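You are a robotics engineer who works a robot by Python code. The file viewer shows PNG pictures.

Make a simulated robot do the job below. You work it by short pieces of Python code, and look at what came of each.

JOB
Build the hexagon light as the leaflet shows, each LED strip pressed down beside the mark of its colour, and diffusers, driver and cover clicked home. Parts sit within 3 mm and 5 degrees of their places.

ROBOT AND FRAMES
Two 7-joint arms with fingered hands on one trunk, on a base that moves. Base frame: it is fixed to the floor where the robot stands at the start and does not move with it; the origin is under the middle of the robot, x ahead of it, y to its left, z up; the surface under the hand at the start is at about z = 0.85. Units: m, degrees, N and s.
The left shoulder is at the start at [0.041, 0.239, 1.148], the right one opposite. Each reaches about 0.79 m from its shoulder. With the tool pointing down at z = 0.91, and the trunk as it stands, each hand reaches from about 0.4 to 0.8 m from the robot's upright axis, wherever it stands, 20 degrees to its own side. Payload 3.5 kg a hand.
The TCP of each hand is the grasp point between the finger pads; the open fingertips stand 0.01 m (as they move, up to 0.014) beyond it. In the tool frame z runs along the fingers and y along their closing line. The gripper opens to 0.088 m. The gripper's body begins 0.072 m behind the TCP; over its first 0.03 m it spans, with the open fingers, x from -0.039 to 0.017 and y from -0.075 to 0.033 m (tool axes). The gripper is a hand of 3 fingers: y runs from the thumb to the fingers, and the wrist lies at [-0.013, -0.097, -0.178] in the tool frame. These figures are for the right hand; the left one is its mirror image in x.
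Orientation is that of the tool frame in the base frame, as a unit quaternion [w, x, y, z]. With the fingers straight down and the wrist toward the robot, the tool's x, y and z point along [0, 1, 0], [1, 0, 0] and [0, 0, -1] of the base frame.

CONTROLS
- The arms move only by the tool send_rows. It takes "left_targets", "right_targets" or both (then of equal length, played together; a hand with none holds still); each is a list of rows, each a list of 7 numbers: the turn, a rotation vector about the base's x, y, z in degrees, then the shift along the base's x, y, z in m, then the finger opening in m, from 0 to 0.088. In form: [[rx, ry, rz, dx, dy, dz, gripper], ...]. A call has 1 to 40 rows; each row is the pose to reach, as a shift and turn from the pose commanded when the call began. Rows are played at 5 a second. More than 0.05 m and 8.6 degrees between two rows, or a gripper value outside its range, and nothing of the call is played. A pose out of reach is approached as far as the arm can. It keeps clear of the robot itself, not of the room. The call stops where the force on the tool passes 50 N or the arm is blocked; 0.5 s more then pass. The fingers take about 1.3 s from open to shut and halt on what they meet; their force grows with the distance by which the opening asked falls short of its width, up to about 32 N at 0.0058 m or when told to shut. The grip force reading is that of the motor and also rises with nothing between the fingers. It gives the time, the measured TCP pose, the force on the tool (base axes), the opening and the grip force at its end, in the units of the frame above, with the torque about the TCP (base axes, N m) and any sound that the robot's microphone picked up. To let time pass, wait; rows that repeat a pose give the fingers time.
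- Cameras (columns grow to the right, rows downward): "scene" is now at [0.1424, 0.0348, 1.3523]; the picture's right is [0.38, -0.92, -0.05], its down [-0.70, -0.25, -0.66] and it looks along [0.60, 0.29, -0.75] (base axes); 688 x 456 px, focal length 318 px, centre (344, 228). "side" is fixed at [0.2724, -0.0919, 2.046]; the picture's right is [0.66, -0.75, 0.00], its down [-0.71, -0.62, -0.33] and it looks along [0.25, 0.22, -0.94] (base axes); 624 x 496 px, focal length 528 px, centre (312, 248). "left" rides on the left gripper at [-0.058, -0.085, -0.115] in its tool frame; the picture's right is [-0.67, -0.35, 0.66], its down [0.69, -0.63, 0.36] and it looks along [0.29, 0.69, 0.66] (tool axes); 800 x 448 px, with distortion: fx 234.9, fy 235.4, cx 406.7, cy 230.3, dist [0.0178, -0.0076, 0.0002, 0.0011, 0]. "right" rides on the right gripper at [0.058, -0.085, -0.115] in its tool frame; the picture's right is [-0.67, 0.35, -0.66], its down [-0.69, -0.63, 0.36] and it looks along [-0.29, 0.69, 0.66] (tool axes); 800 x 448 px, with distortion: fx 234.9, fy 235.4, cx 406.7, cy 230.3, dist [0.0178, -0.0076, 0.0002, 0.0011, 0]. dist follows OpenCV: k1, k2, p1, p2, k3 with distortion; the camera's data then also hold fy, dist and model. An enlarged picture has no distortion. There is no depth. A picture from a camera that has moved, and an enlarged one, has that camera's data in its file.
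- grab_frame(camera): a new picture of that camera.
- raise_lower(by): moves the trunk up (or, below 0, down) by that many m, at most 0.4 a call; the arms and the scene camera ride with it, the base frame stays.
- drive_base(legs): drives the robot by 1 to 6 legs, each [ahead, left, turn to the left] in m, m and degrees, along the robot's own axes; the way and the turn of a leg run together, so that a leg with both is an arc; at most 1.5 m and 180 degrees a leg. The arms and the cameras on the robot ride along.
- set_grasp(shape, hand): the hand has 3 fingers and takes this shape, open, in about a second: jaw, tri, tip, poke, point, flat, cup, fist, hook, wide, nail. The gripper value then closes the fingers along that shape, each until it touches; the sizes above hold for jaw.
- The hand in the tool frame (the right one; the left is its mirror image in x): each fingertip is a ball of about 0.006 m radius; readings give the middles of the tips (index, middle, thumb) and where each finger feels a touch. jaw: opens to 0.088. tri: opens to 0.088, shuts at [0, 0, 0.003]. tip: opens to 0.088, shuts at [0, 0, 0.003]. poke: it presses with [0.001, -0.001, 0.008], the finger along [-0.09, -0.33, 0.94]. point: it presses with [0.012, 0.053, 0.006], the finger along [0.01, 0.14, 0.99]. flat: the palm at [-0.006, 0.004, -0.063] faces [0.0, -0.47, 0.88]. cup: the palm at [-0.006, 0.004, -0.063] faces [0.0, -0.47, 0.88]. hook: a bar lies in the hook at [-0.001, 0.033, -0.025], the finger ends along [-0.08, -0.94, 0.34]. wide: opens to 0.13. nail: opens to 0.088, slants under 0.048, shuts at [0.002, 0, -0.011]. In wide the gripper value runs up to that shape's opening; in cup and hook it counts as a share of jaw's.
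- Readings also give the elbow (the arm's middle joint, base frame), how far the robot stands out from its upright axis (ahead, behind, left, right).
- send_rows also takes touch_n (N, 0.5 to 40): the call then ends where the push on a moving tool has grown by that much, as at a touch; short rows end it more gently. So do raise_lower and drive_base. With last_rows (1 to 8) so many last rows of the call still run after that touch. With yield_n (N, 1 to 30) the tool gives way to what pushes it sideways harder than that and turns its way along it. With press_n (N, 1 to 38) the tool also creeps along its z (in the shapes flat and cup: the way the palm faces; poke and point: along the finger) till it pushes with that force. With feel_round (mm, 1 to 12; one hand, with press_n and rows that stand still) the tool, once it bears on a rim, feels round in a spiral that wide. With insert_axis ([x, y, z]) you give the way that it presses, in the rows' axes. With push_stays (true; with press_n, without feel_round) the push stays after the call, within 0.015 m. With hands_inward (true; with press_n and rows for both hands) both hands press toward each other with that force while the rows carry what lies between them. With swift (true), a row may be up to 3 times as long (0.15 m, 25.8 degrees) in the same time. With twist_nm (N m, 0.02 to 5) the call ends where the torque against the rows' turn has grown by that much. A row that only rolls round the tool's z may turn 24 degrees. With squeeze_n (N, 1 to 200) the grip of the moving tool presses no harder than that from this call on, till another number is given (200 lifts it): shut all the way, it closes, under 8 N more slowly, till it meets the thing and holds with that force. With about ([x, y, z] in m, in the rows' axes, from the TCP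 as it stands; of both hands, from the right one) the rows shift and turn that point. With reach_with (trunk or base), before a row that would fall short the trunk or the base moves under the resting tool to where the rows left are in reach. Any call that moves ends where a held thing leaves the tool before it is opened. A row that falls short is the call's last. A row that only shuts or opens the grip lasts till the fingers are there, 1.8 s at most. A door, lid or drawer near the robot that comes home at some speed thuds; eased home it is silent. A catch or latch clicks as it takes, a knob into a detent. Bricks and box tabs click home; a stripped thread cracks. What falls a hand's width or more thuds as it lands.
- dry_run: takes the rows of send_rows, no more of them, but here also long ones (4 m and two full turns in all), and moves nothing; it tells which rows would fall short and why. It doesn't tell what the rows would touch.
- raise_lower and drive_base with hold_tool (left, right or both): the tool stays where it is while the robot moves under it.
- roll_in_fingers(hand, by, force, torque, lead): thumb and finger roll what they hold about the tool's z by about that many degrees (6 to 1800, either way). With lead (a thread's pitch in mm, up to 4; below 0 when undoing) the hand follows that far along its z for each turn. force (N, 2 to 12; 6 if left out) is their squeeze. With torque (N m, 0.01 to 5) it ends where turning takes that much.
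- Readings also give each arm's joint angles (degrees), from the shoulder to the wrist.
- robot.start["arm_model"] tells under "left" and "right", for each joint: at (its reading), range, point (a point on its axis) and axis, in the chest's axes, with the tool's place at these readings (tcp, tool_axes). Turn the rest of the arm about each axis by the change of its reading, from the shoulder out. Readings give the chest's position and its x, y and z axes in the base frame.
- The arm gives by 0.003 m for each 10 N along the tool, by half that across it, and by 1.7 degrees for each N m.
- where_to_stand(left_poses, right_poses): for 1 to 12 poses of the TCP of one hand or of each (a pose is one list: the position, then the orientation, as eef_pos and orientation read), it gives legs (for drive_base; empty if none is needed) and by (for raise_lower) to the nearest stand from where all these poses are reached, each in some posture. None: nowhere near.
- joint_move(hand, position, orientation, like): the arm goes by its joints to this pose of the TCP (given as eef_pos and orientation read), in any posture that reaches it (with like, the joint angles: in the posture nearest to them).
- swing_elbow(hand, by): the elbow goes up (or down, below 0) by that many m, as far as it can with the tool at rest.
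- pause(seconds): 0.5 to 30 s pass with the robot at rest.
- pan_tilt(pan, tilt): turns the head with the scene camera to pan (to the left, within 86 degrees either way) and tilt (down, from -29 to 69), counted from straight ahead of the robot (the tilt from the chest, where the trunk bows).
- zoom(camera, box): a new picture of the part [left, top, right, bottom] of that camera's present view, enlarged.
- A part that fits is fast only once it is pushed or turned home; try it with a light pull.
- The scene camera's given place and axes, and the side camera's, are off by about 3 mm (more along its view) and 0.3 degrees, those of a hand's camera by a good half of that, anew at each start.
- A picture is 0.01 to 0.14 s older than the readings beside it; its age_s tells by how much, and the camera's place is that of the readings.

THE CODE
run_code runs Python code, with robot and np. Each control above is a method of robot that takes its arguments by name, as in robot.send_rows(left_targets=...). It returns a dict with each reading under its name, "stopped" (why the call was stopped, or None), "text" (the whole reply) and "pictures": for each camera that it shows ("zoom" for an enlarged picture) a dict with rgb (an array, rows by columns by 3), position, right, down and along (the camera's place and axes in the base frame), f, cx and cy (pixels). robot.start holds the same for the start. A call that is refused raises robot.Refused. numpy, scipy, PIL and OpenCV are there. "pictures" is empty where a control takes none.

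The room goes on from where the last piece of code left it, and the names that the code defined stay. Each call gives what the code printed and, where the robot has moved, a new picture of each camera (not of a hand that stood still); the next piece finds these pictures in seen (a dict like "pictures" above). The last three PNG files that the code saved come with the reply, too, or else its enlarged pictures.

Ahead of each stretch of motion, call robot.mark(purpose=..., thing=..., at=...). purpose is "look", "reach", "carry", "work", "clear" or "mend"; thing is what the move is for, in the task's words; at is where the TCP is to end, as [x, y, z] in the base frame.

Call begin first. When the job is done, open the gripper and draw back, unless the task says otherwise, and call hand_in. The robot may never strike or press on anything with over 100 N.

Request:
begin()

```text
The code runs in /workdir/runs/start0.
time_s: 0.0
left_eef_pos: [0.3022, 0.3933, 1.1468]
left_orientation: [0.001, 0.708, 0.706, -0.001]
left_wrist_force: [-0.3, -0.6, 0.5]
left_torque: [0.0, 0.01, 0.0]
left_width: 0.0879
left_finger_force: 0.0
left_shape: jaw
left_fingertips: [[-0.005, 0.0494, 0.0022], [0.0088, 0.0496, 0.0031], [0.0003, -0.0505, 0.001]]
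left_joint angles: [-33.6, 85.8, 82.4, 132.1, 134.6, -108.6, 68.4]
left_elbow: [0.0031, 0.5385, 1.1706]
right_eef_pos: [0.3395, 0.0495, 1.17]
right_orientation: [-0.001, 0.708, 0.707, 0.0]
right_wrist_force: [-0.5, 0.6, 1.0]
right_torque: [-0.01, 0.04, 0.01]
right_width: 0.0872
right_finger_force: 0.0
right_shape: jaw
right_fingertips: [[0.0053, 0.0485, 0.0023], [-0.0093, 0.0497, 0.003], [0.0007, -0.0499, 0.0016]]
right_joint angles: [135.1, 38.0, -73.1, 115.8, -122.6, 114.1, -109.8]
right_elbow: [0.3016, -0.2446, 1.3688]
trunk travel left (down, up): [-0.225, 0.23]
robot x, y, heading: [-0.0013, 0.0001, -0.0]
stands out: [0.403, 0.23, 0.61, 0.308]
chest position: [0.0136, 0.002, 1.1481]
chest axes: [[0.9899, -0.0002, -0.1415], [0.0, 1.0, -0.0017], [0.1415, 0.0017, 0.9899]]
head pan, tilt: [22.6, 40.8]
at 0 s; pictures: scene, right, left, side
```

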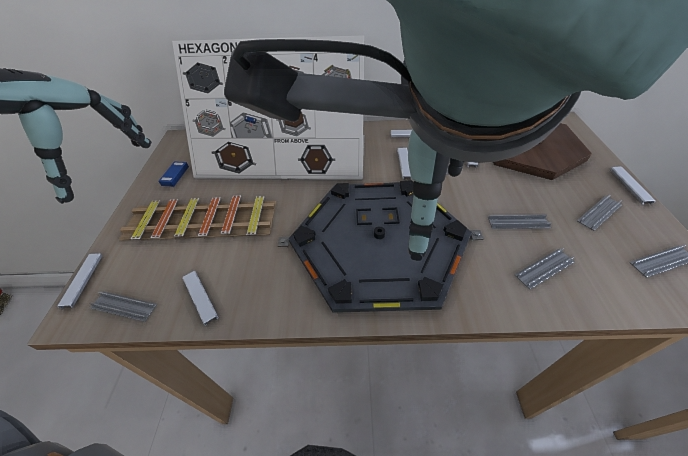

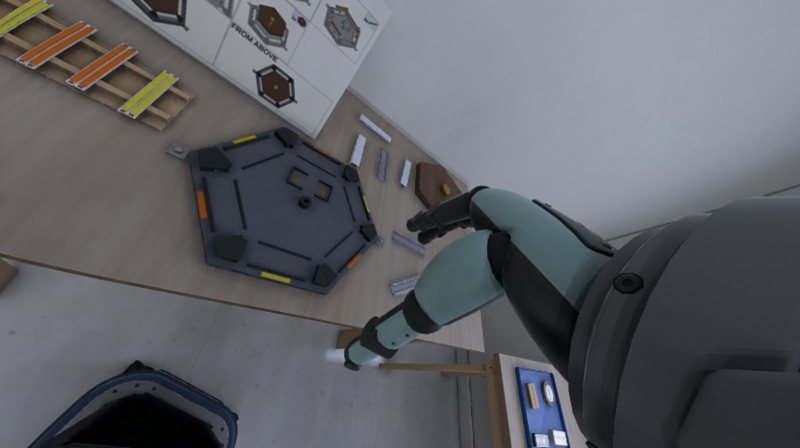

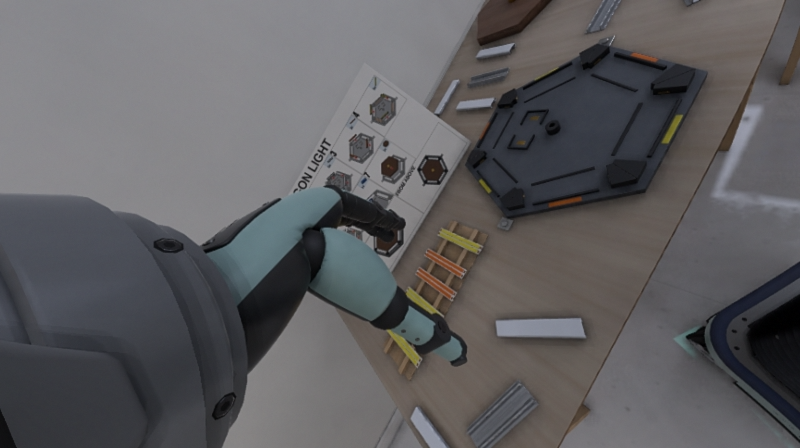

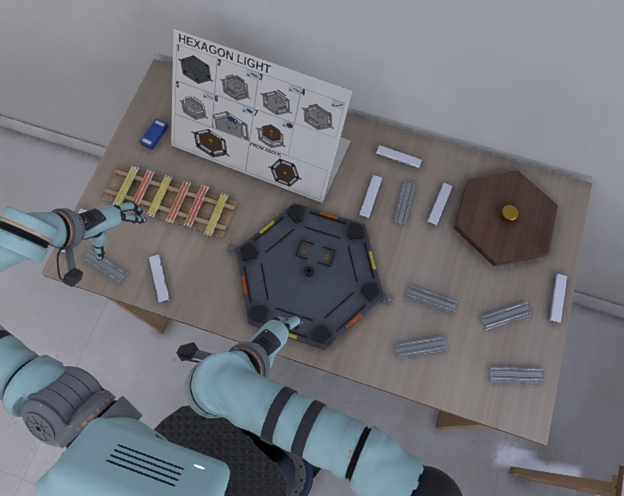

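```python
import numpy as np, cv2
from PIL import Image
print(robot.start.keys())
def save(rgb,name,scale=1):
    im=Image.fromarray(rgb)
    if scale!=1: im=im.resize((int(im.width*scale),int(im.height*scale)),Image.LANCZOS)
    im.save(name)
z=robot.zoom(camera="side",box=[165,25,360,205])
print(z.keys()); p=z['pictures']['zoom']; print({k:(v if k!='rgb' else v.shape) for k,v in p.items()})
save(p['rgb'],'leaf_side.png')
z=robot.zoom(camera="scene",box=[165,30,375,185])
save(z['pictures']['zoom']['rgb'],'leaf_scene.png')
print(z['text'])
```

```text
dict_keys(['stopped', 'text', 'time_s', 'left_eef_pos', 'left_orientation', 'left_wrist_force', 'left_torque', 'left_width', 'left_finger_force', 'left_shape', 'left_fingertips', 'left_joint angles', 'left_elbow', 'right_eef_pos', 'right_orientation', 'right_wrist_force', 'right_torque', 'right_width', 'right_finger_force', 'right_shape', 'right_fingertips', 'right_joint angles', 'right_elbow', 'trunk travel left (down, up)', 'robot x, y, heading', 'stands out', 'chest position', 'chest axes', 'head pan, tilt', 'pictures', 'arm_model'])
dict_keys(['stopped', 'text', '2.76 times; it has an f, cx and cy of its own', 'pictures'])
{'position': array([ 0.2724, -0.0919,  2.046 ]), 'right': array([ 0.6576, -0.7534,  0.    ]), 'down': array([-0.711 , -0.6206, -0.3307]), 'along': array([ 0.2491,  0.2175, -0.9437]), 'f': 1454.5, 'cx': 448.4, 'cy': 614.5, 'age_s': 0.073, 'rgb': (496, 624, 3)}
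2.94 times; it has an f, cx and cy of its own
at 0 s; pictures: leaf_side.png, leaf_scene.png
```

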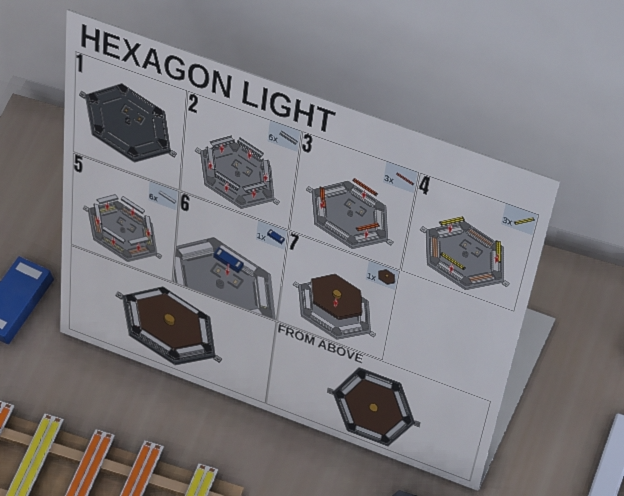

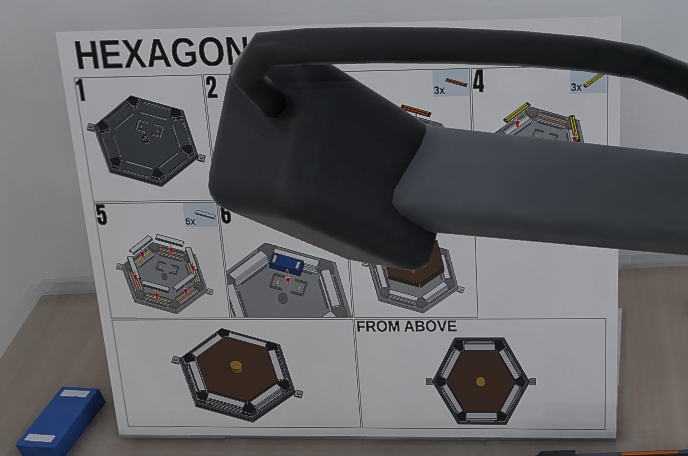

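```python
def Z(cam,box,name,scale=1):
    z=robot.zoom(camera=cam,box=[int(b) for b in box]); p=z['pictures']['zoom']; save(p['rgb'],name,scale); return p
Z('side',[172,42,262,114],'a.png',1.6)
Z('side',[250,65,350,145],'b.png',1.6)
Z('side',[172,85,292,165],'c.png',1.6)
```

```text
at 0 s; pictures: a.png, b.png, c.png
```

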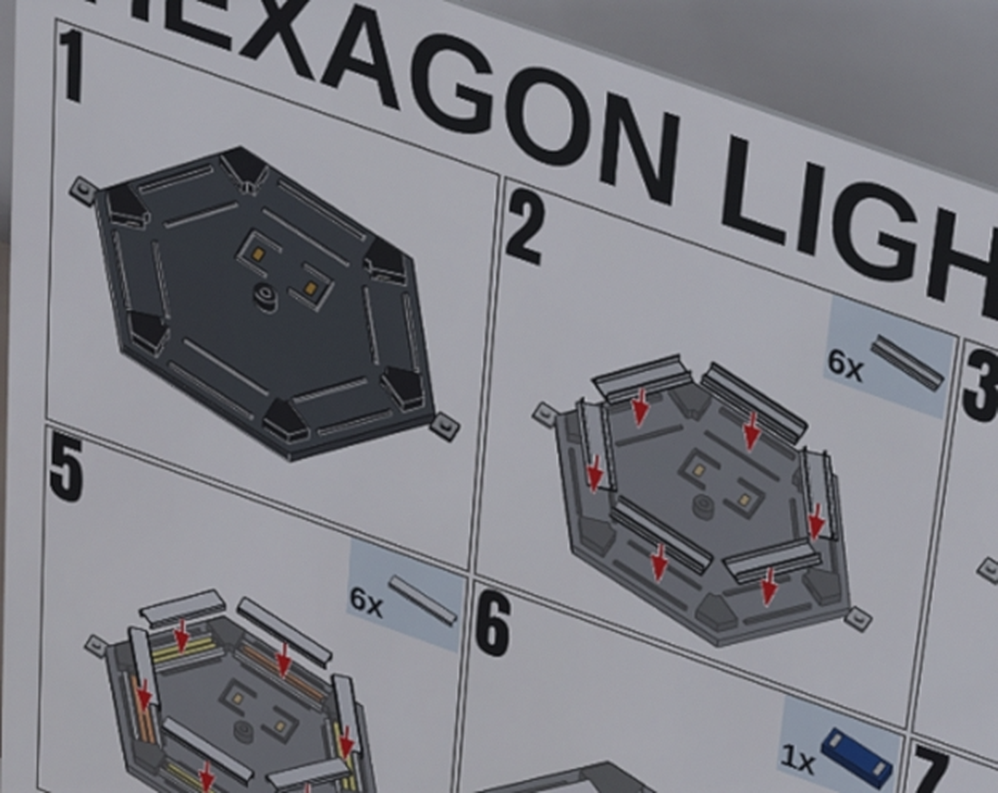

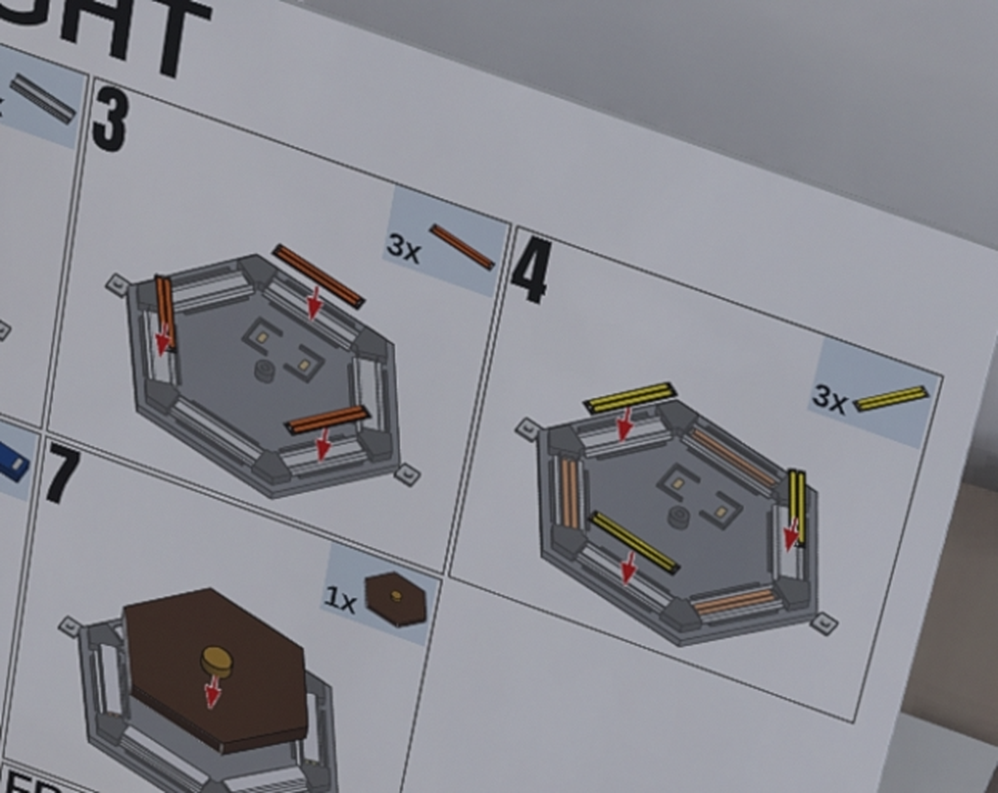

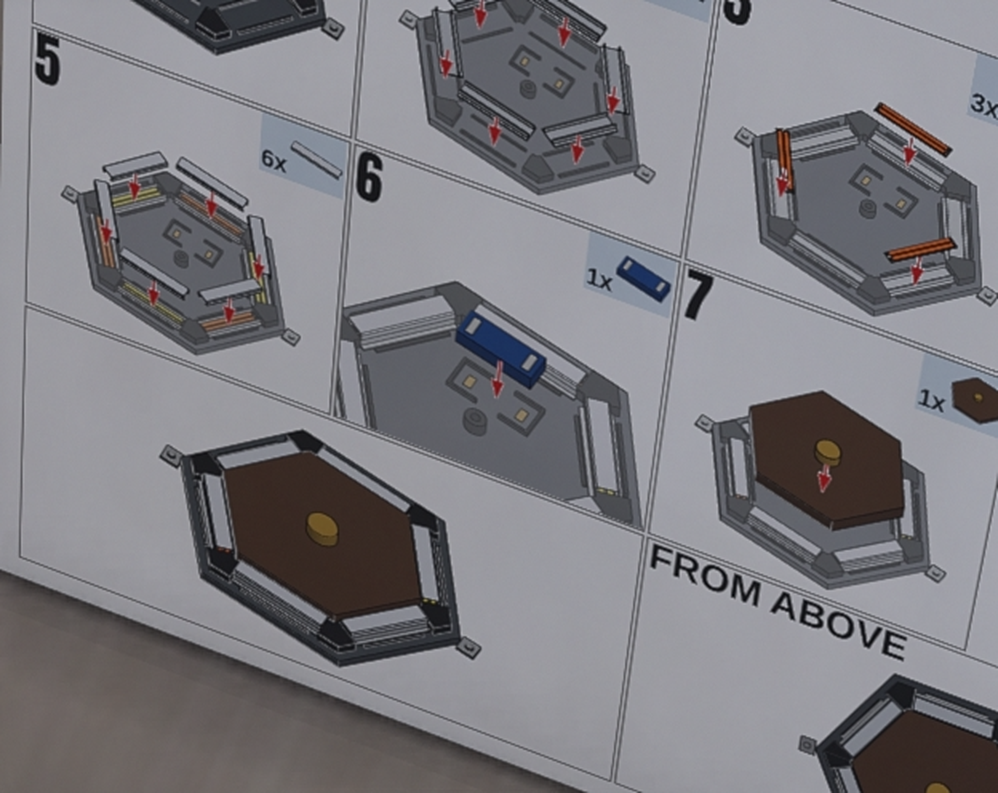

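```python
pb=Z('side',[225,195,400,355],'a.png',1.6)
Z('side',[350,130,470,240],'b.png',1.6)
Z('side',[95,150,250,250],'c.png',1.6)
```

```text
at 0 s; pictures: a.png, b.png, c.png
```

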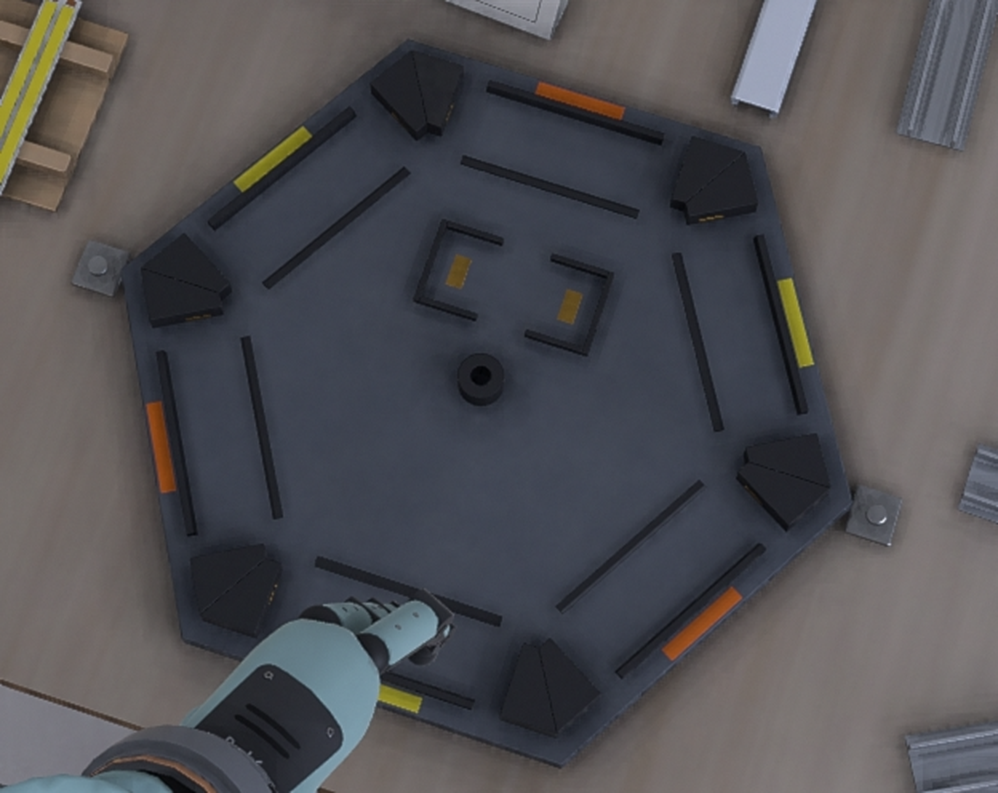

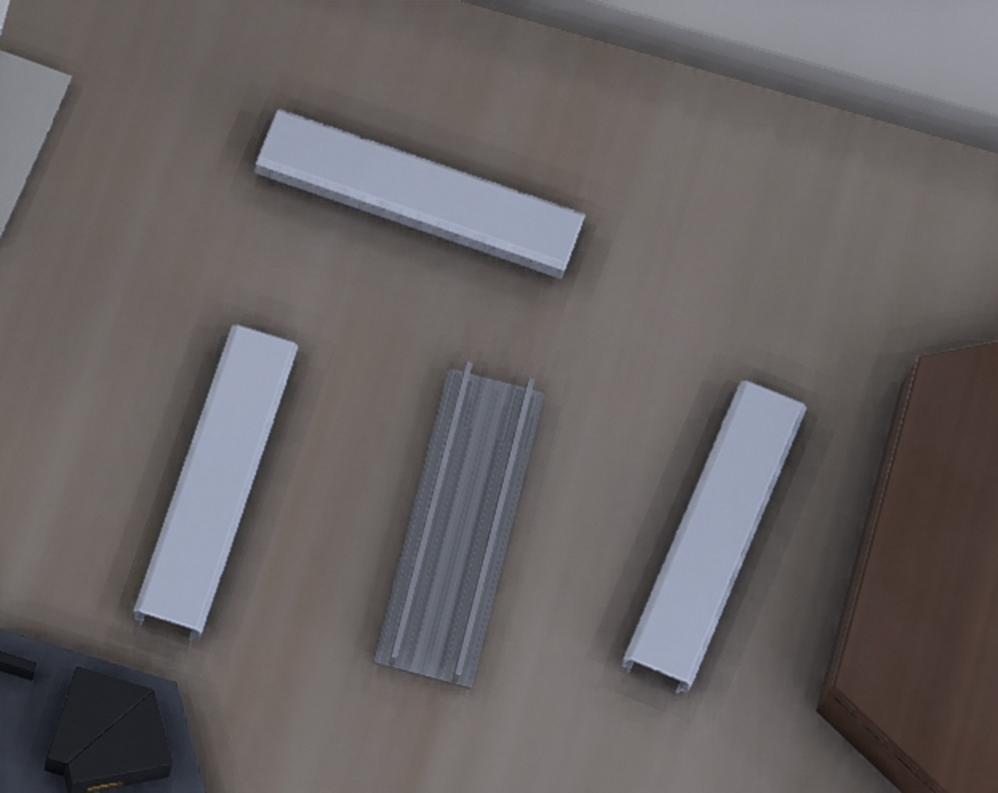

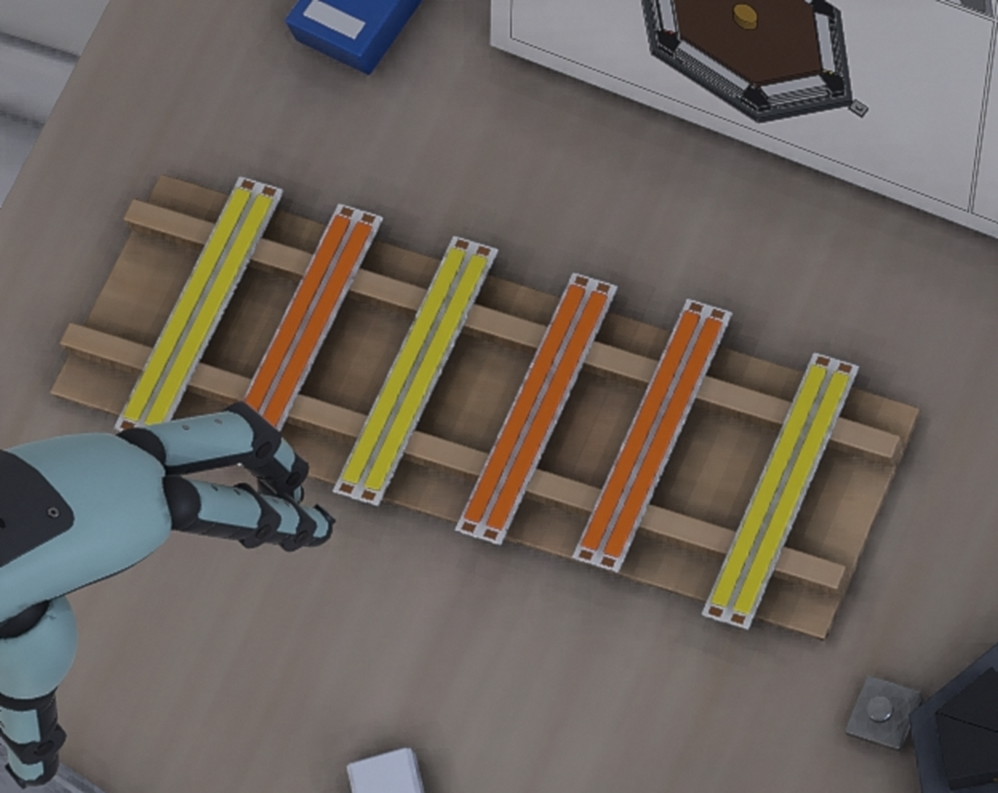

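```python
Z('scene',[50,240,230,345],'a.png',1.6)
Z('scene',[480,185,688,310],'b.png',1.6)
Z('scene',[270,170,490,320],'c.png',1.6)
```

```text
at 0 s; pictures: a.png, b.png, c.png
```

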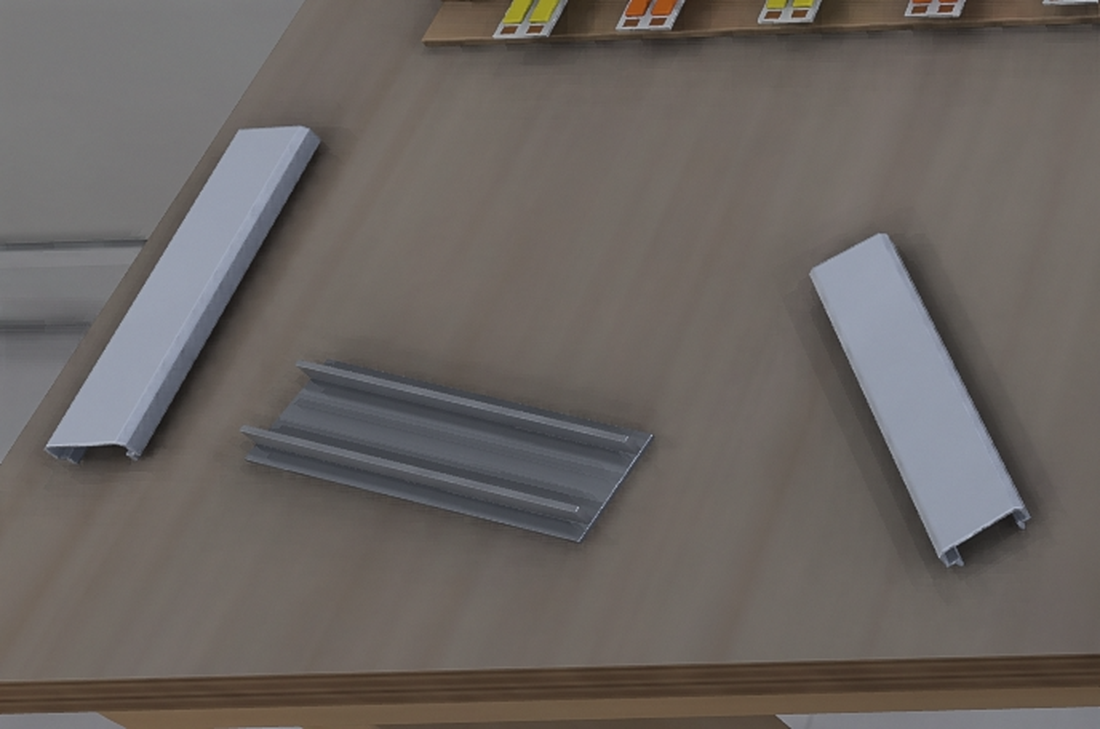

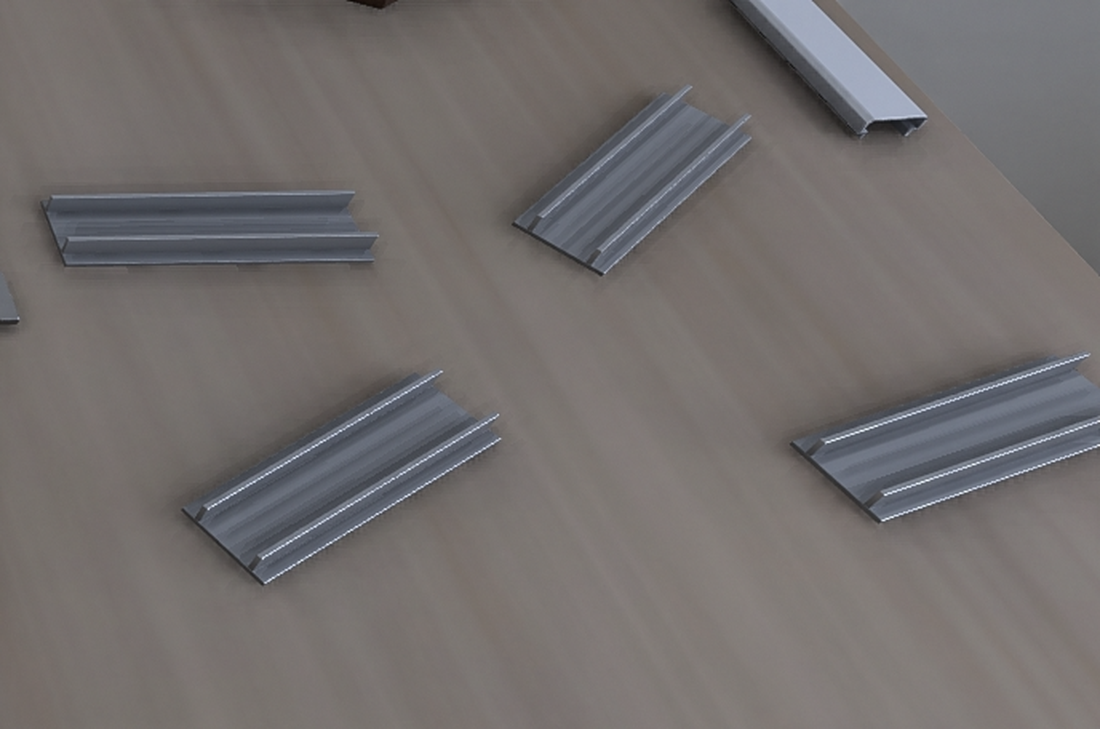

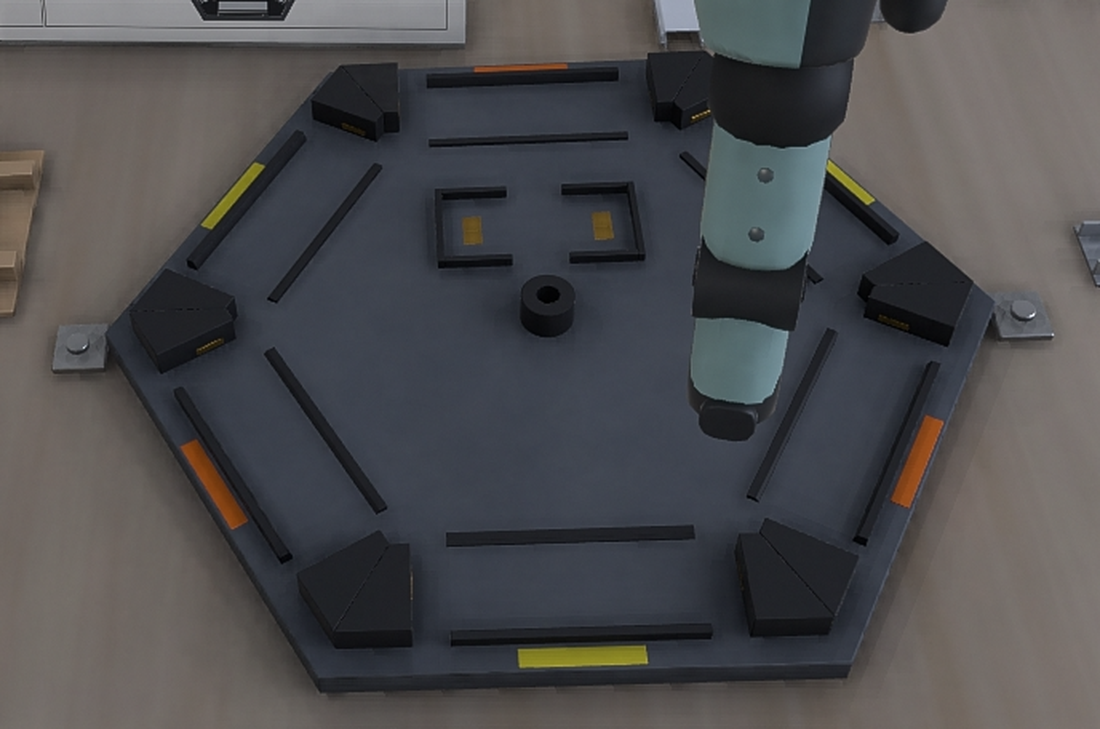

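```python
def ray(p,u,v):
    d=np.array(p['along'])+np.array(p['right'])*(u-p['cx'])/p['f']+np.array(p['down'])*(v-p['cy'])/p['f']
    return np.array(p['position']),d/np.linalg.norm(d)
def onz(p,u,v,z):
    o,d=ray(p,u,v); return o+d*(z-o[2])/d[2]
def proj(p,X):
    X=np.atleast_2d(X)-np.array(p['position'])
    a=X@np.array(p['along']); 
    return np.stack([p['cx']+p['f']*(X@np.array(p['right']))/a, p['cy']+p['f']*(X@np.array(p['down']))/a],-1)
def tri(*obs):
    A=np.zeros((3,3));b=np.zeros(3);R=[]
    for p,u,v in obs:
        o,d=ray(p,u,v); M=np.eye(3)-np.outer(d,d); A+=M;b+=M@o;R.append((o,M))
    X=np.linalg.solve(A,b)
    return X,[np.linalg.norm(M@(X-o)) for o,M in R]
ps=Z('side',[225,195,400,355],'a.png',1.6); pc=Z('scene',[270,170,490,320],'c.png',1.6)
k=1/1.6
np.set_printoptions(precision=4,suppress=True)
pairs={'boltL':((98,265),(79,342)),'boltR':((876,513),(1023,309)),'hub':((481,376),(548,295)),'padL':((459,271),(472,230)),'padR':((569,306),(602,225)),
'orangeL':((161,447),(213,484)),'orangeR':((702,623),(917,461)),'yellowFL':((273,159),(233,195)),'cornerFR':((562,765),(849,664)),'cornerFL':((184,638),(318,678))}
for n,(a,b) in pairs.items():
    print(n,tri((ps,a[0]*k,a[1]*k),(pc,b[0]*k,b[1]*k)))
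print(robot.start['pictures']['scene'].keys(), robot.start['pictures']['left'].keys())
for c in ['scene','side','left','right']: print(c,{k:v for k,v in robot.start['pictures'][c].items() if k!='rgb'})
print(robot.start['arm_model'])
```

```text
boltL (array([0.4563, 0.3211, 0.8735]), [np.float64(0.001023272457189777), np.float64(0.0010232724571897587)])
boltR (array([ 0.6077, -0.0304,  0.8653]), [np.float64(0.0022105874267594012), np.float64(0.0022105874267593327)])
hub (array([0.5315, 0.1459, 0.8886]), [np.float64(0.001954743827773827), np.float64(0.0019547438277737355)])
padL (array([0.5664, 0.1906, 0.8756]), [np.float64(0.0019854226806740954), np.float64(0.0019854226806741344)])
padR (array([0.5877, 0.1401, 0.8752]), [np.float64(0.0019445133594837396), np.float64(0.001944513359483787)])
orangeL (array([0.4107, 0.2363, 0.8779]), [np.float64(0.001480379531927518), np.float64(0.0014803795319275992)])
orangeR (array([ 0.5139, -0.0031,  0.8712]), [np.float64(0.0021662435727962857), np.float64(0.0021662435727963832)])
yellowFL (array([0.5493, 0.2947, 0.8783]), [np.float64(0.0020678730784497207), np.float64(0.002067873078449645)])
cornerFR (array([0.4241, 0.0036, 0.8694]), [np.float64(0.0025545996752417118), np.float64(0.0025545996752416762)])
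cornerFL (array([0.3532, 0.1679, 0.8767]), [np.float64(0.0019202600220361583), np.float64(0.0019202600220362264)])
dict_keys(['position', 'right', 'down', 'along', 'f', 'cx', 'cy', 'age_s', 'rgb']) dict_keys(['position', 'right', 'down', 'along', 'f', 'cx', 'cy', 'fy', 'dist', 'model', 'age_s', 'rgb'])
scene {'position': array([0.1424, 0.0348, 1.3523]), 'right': array([ 0.3808, -0.9231, -0.0529]), 'down': array([-0.7042, -0.2525, -0.6636]), 'along': array([ 0.5993,  0.29  , -0.7462]), 'f': 317.9, 'cx': 344.0, 'cy': 228.0, 'age_s': 0.037}
side {'position': array([ 0.2724, -0.0919,  2.046 ]), 'right': array([ 0.6576, -0.7534,  0.    ]), 'down': array([-0.711 , -0.6206, -0.3307]), 'along': array([ 0.2491,  0.2175, -0.9437]), 'f': 527.8, 'cx': 312.0, 'cy': 248.0, 'age_s': 0.073}
left {'position': array([0.2163, 0.3358, 1.2602]), 'right': array([-0.3513, -0.6704, -0.6535]), 'down': array([-0.6287,  0.6862, -0.3659]), 'along': array([ 0.6937,  0.2823, -0.6625]), 'f': 234.9, 'cx': 406.7, 'cy': 230.3, 'fy': 235.4, 'dist': array([ 0.0178, -0.0076,  0.0002,  0.0011,  0.    ]), 'model': 'radial', 'age_s': 0.019}
right {'position': array([0.2525, 0.1095, 1.2854]), 'right': array([ 0.3508, -0.6694,  0.6548]), 'down': array([-0.6309, -0.6857, -0.3629]), 'along': array([ 0.692 , -0.2858, -0.6629]), 'f': 234.9, 'cx': 406.7, 'cy': 230.3, 'fy': 235.4, 'dist': array([ 0.0178, -0.0076,  0.0002,  0.0011,  0.    ]), 'model': 'radial', 'age_s': 0.045}
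{'left': {'at': [-33.59, 85.83, 82.43, 132.08, 134.58, -108.64, 68.36], 'range': [[-66.0, 170.0], [-23.0, 147.0], [-147.0, 147.0], [2.0, 144.0], [-164.0, 164.0], [-164.0, 164.0], [-172.0, 172.0]], 'point': [[0.0378, 0.1711, 0.0013], [0.0267, 0.2375, 0.0045], [0.0085, 0.326, 0.0033], [-0.0162, 0.5364, 0.0228], [0.0459, 0.5094, 0.0908], [0.1615, 0.4017, 0.2041], [0.2005, 0.4018, 0.1654]], 'axis': [[0.0008, -0.9548, -0.2971], [0.8339, 0.1646, -0.5268], [0.2017, -0.9794, 0.0134], [0.759, 0.1477, -0.6341], [-0.5947, 0.5538, -0.5828], [-0.9223, -0.3182, -0.2195], [-0.7096, -0.0013, 0.7046]], 'slides': [False, False, False, False, False, False, False], 'tcp': [0.2827, 0.3894, 0.0419], 'tool_axes': [[0.0007, 1.0, 0.0026], [0.9898, -0.001, 0.1427], [0.1427, 0.0025, -0.9898]]}, 'right': {'at': [135.11, 37.95, -73.15, 115.8, -122.58, 114.07, -109.77], 'range': [[-66.0, 170.0], [-23.0, 147.0], [-147.0, 147.0], [2.0, 144.0], [-164.0, 164.0], [-164.0, 164.0], [-172.0, 172.0]], 'point': [[0.0378, -0.1749, 0.0007], [0.0518, -0.2323, 0.0331], [0.1113, -0.2453, 0.0998], [0.2511, -0.2472, 0.2602], [0.2452, -0.1516, 0.2654], [0.1954, 0.0332, 0.2314], [0.2343, 0.0333, 0.1925]], 'axis': [[-0.0003, -0.9558, 0.2939], [0.7098, -0.2073, -0.6733], [0.6586, -0.144, 0.7386], [-0.7518, -0.0821, 0.6543], [-0.2564, 0.9506, -0.1753], [-0.221, 0.2952, -0.9295], [0.7085, 0.0024, -0.7058]], 'slides': [False, False, False, False, False, False, False], 'tcp': [0.3164, 0.0464, 0.069], 'tool_axes': [[-0.0007, 1.0, 0.0026], [0.99, 0.0004, 0.1411], [0.1411, 0.0027, -0.99]]}}
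at 0 s; pictures: a.png, c.png
```

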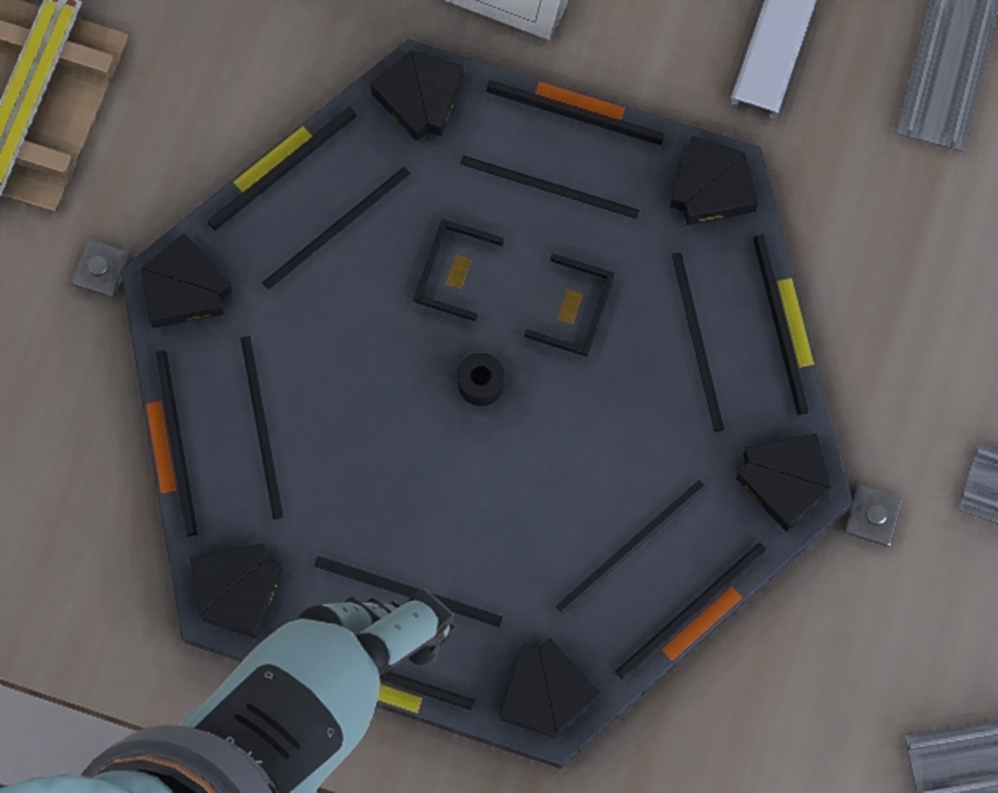

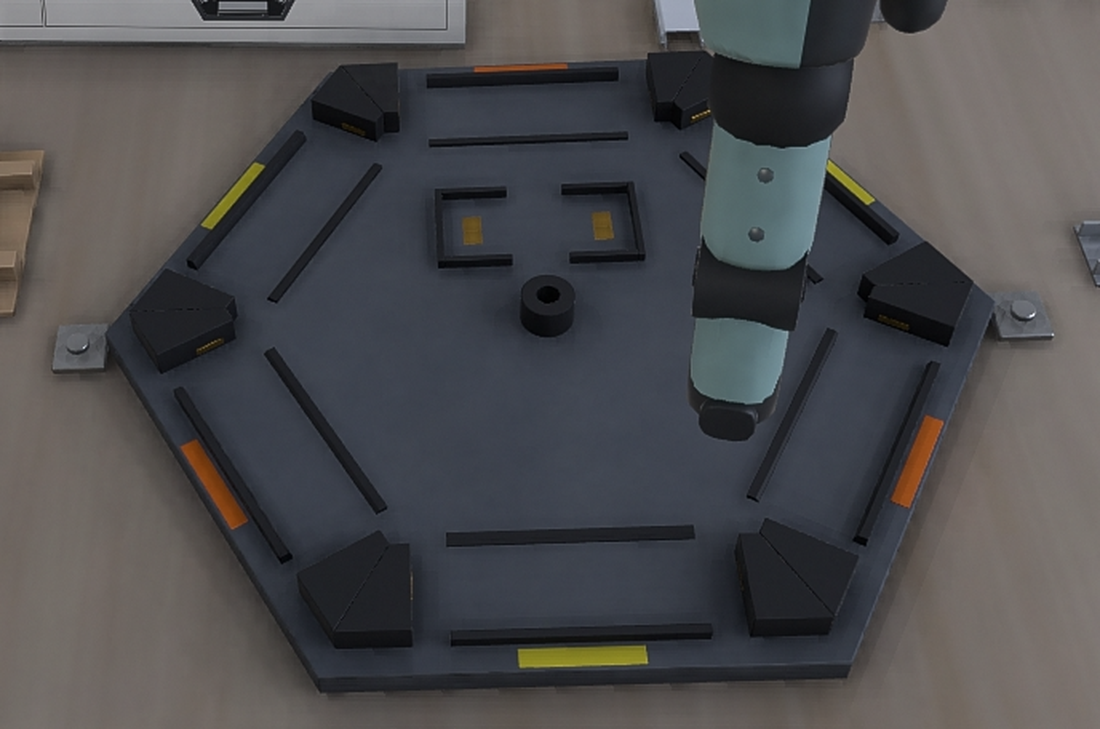

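```python
pr=Z('right',[160,115,395,305],'a.png',1.5)
pl=Z('left',[455,30,720,235],'b.png',1.5)
print({k:v for k,v in pr.items() if k!='rgb'},pr['rgb'].shape)
print({k:v for k,v in pl.items() if k!='rgb'})
Z('side',[380,255,590,400],'c.png',1.6)
```

```text
{'position': array([0.2525, 0.1095, 1.2854]), 'right': array([ 0.3508, -0.6694,  0.6548]), 'down': array([-0.6309, -0.6857, -0.3629]), 'along': array([ 0.692 , -0.2858, -0.6629]), 'f': 556.6, 'cx': 704.2, 'cy': 271.6, 'age_s': 0.045} (448, 800, 3)
{'position': array([0.2163, 0.3358, 1.2602]), 'right': array([-0.3513, -0.6704, -0.6535]), 'down': array([-0.6287,  0.6862, -0.3659]), 'along': array([ 0.6937,  0.2823, -0.6625]), 'f': 513.8, 'cx': 5.6, 'cy': 437.7, 'age_s': 0.019}
at 0 s; pictures: a.png, b.png, c.png
```

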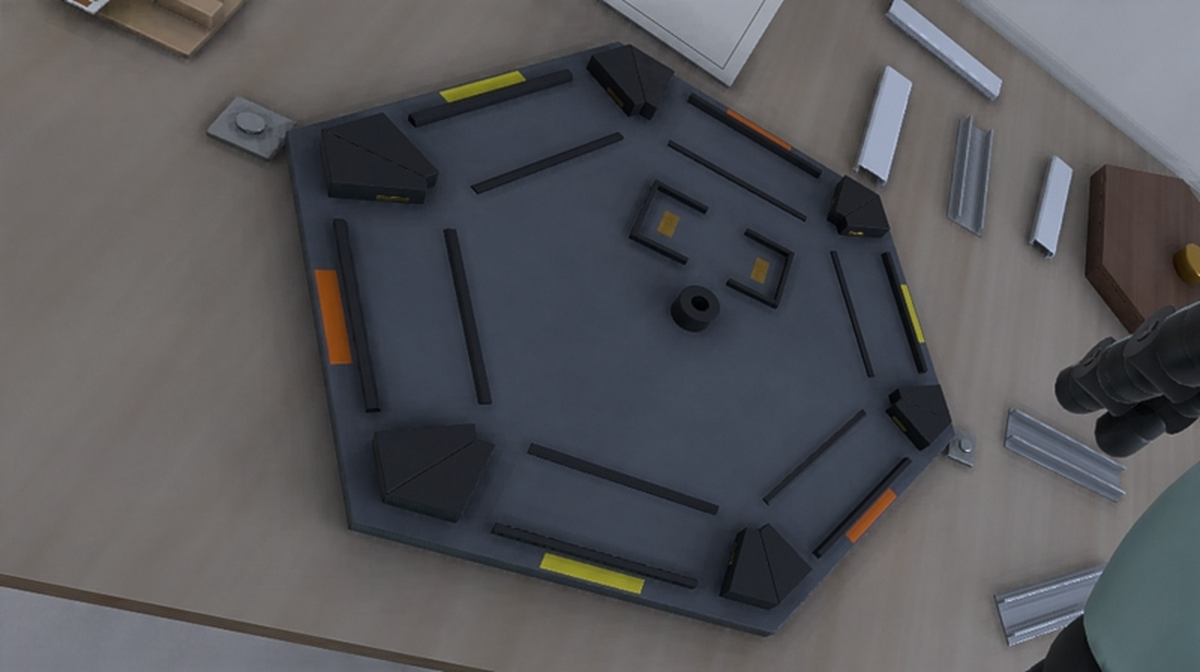

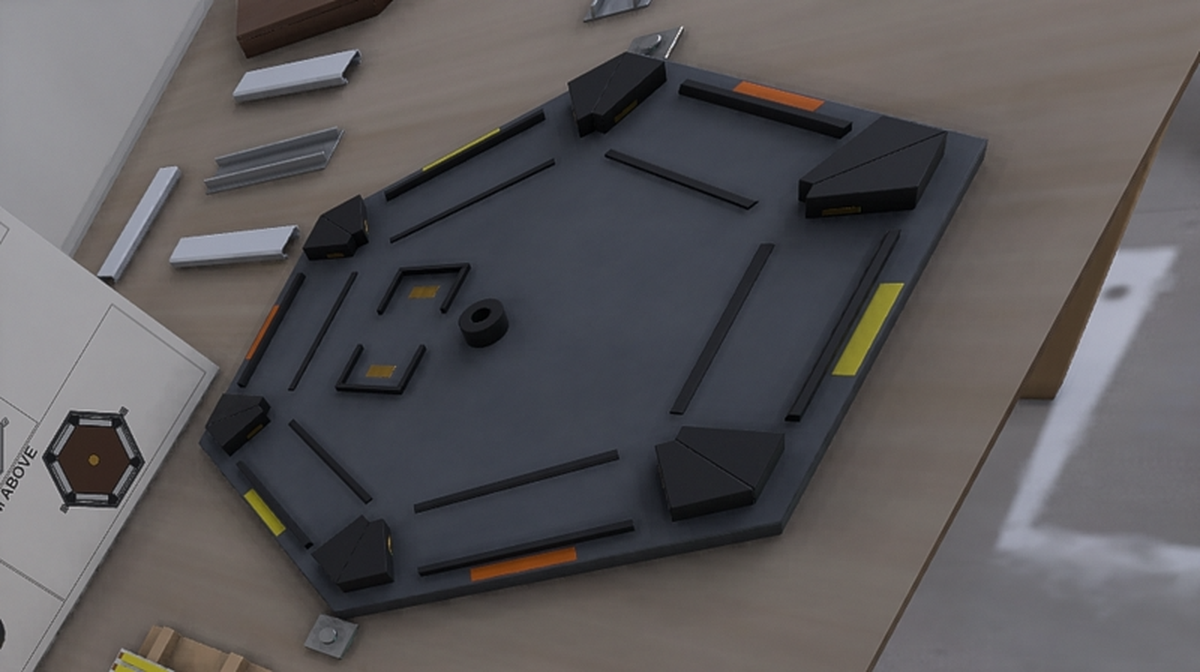

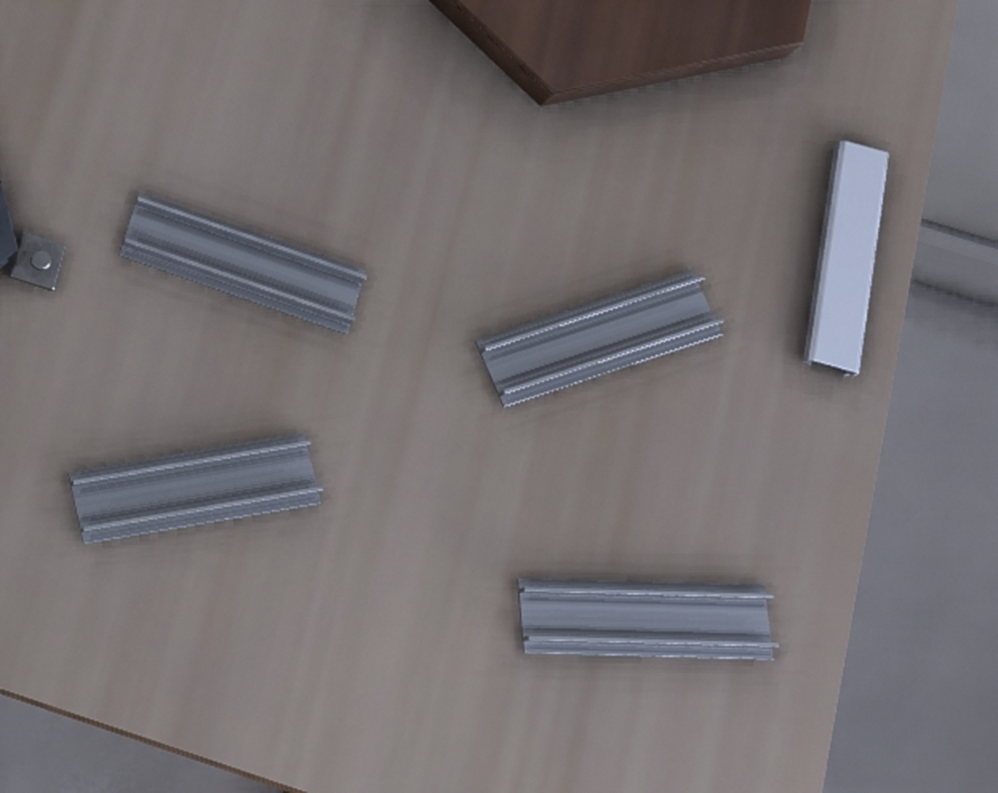

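```python
import time
from scipy.spatial.transform import Rotation as Rot
from scipy.optimize import least_squares
from scipy import ndimage as ndi
def ortho(p,c,ang,hw,hh,z,res=0.0002):
    # picture right = axis u (angle ang), picture up = u rotated +90
    a=np.radians(ang); U=np.array([np.cos(a),np.sin(a),0]); V=np.array([-np.sin(a),np.cos(a),0])
    nu=int(round(2*hw/res)); nv=int(round(2*hh/res))
    uu,vv=np.meshgrid((np.arange(nu)+.5)*res-hw,hh-(np.arange(nv)+.5)*res)
    X=np.array([c[0],c[1],z])+uu[...,None]*U+vv[...,None]*V
    q=proj(p,X.reshape(-1,3)).reshape(nv,nu,2).astype(np.float32)
    return cv2.remap(p['rgb'],q[...,0]-PO,q[...,1]-PO,cv2.INTER_CUBIC)
PO=0.5
def projd(p,X):
    X=np.atleast_2d(X)-np.array(p['position'])
    a=X@p['along']; x=X@p['right']/a; y=X@p['down']/a
    if 'dist' in p:
        k1,k2,p1,p2,k3=p['dist']; r2=x*x+y*y; s=1+k1*r2+k2*r2*r2
        x,y=x*s+2*p1*x*y+p2*(r2+2*x*x), y*s+p1*(r2+2*y*y)+2*p2*x*y
    return np.stack([p['cx']+p['f']*x,p['cy']+p.get('fy',p['f'])*y],-1)
def zoomat(cam,pts,full=None,margin=3,maxz=6):
    if full is None: full=robot.grab_frame(camera=cam)['pictures'][cam]
    H,W=full['rgb'].shape[:2]
    q=projd(full,pts); lo=q.min(0)-margin; hi=q.max(0)+margin
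    c=(lo+hi)/2; s=max((hi-lo)[0]/W,(hi-lo)[1]/H,1/maxz); s=min(s,1)
    w,h=s*W/2,s*H/2
    c=np.array([np.clip(c[0],w,W-w),np.clip(c[1],h,H-h)])
    box=[int(max(0,c[0]-w)),int(max(0,c[1]-h)),int(min(W,c[0]+w+1)),int(min(H,c[1]+h+1))]
    return robot.zoom(camera=cam,box=box)['pictures']['zoom']
def boxpts(c,r,z=None):
    z=c[2] if z is None else z
    return np.array([[c[0]+a*r,c[1]+b*r,z] for a,b in [(1,0),(0,1),(-1,0),(0,-1),(.7,.7),(.7,-.7),(-.7,.7),(-.7,-.7)]])
C0=np.array([0.540,0.149,0.86]); A0=23.3
ims=[ortho(p,C0,A0-90,0.21,0.19,0.86,0.0007) for p in (ps,pc,pr,pl)]
save(np.vstack([np.hstack(ims[:2]),np.hstack(ims[2:])]),'a.png')
```

```text
at 0 s; pictures: a.png
```

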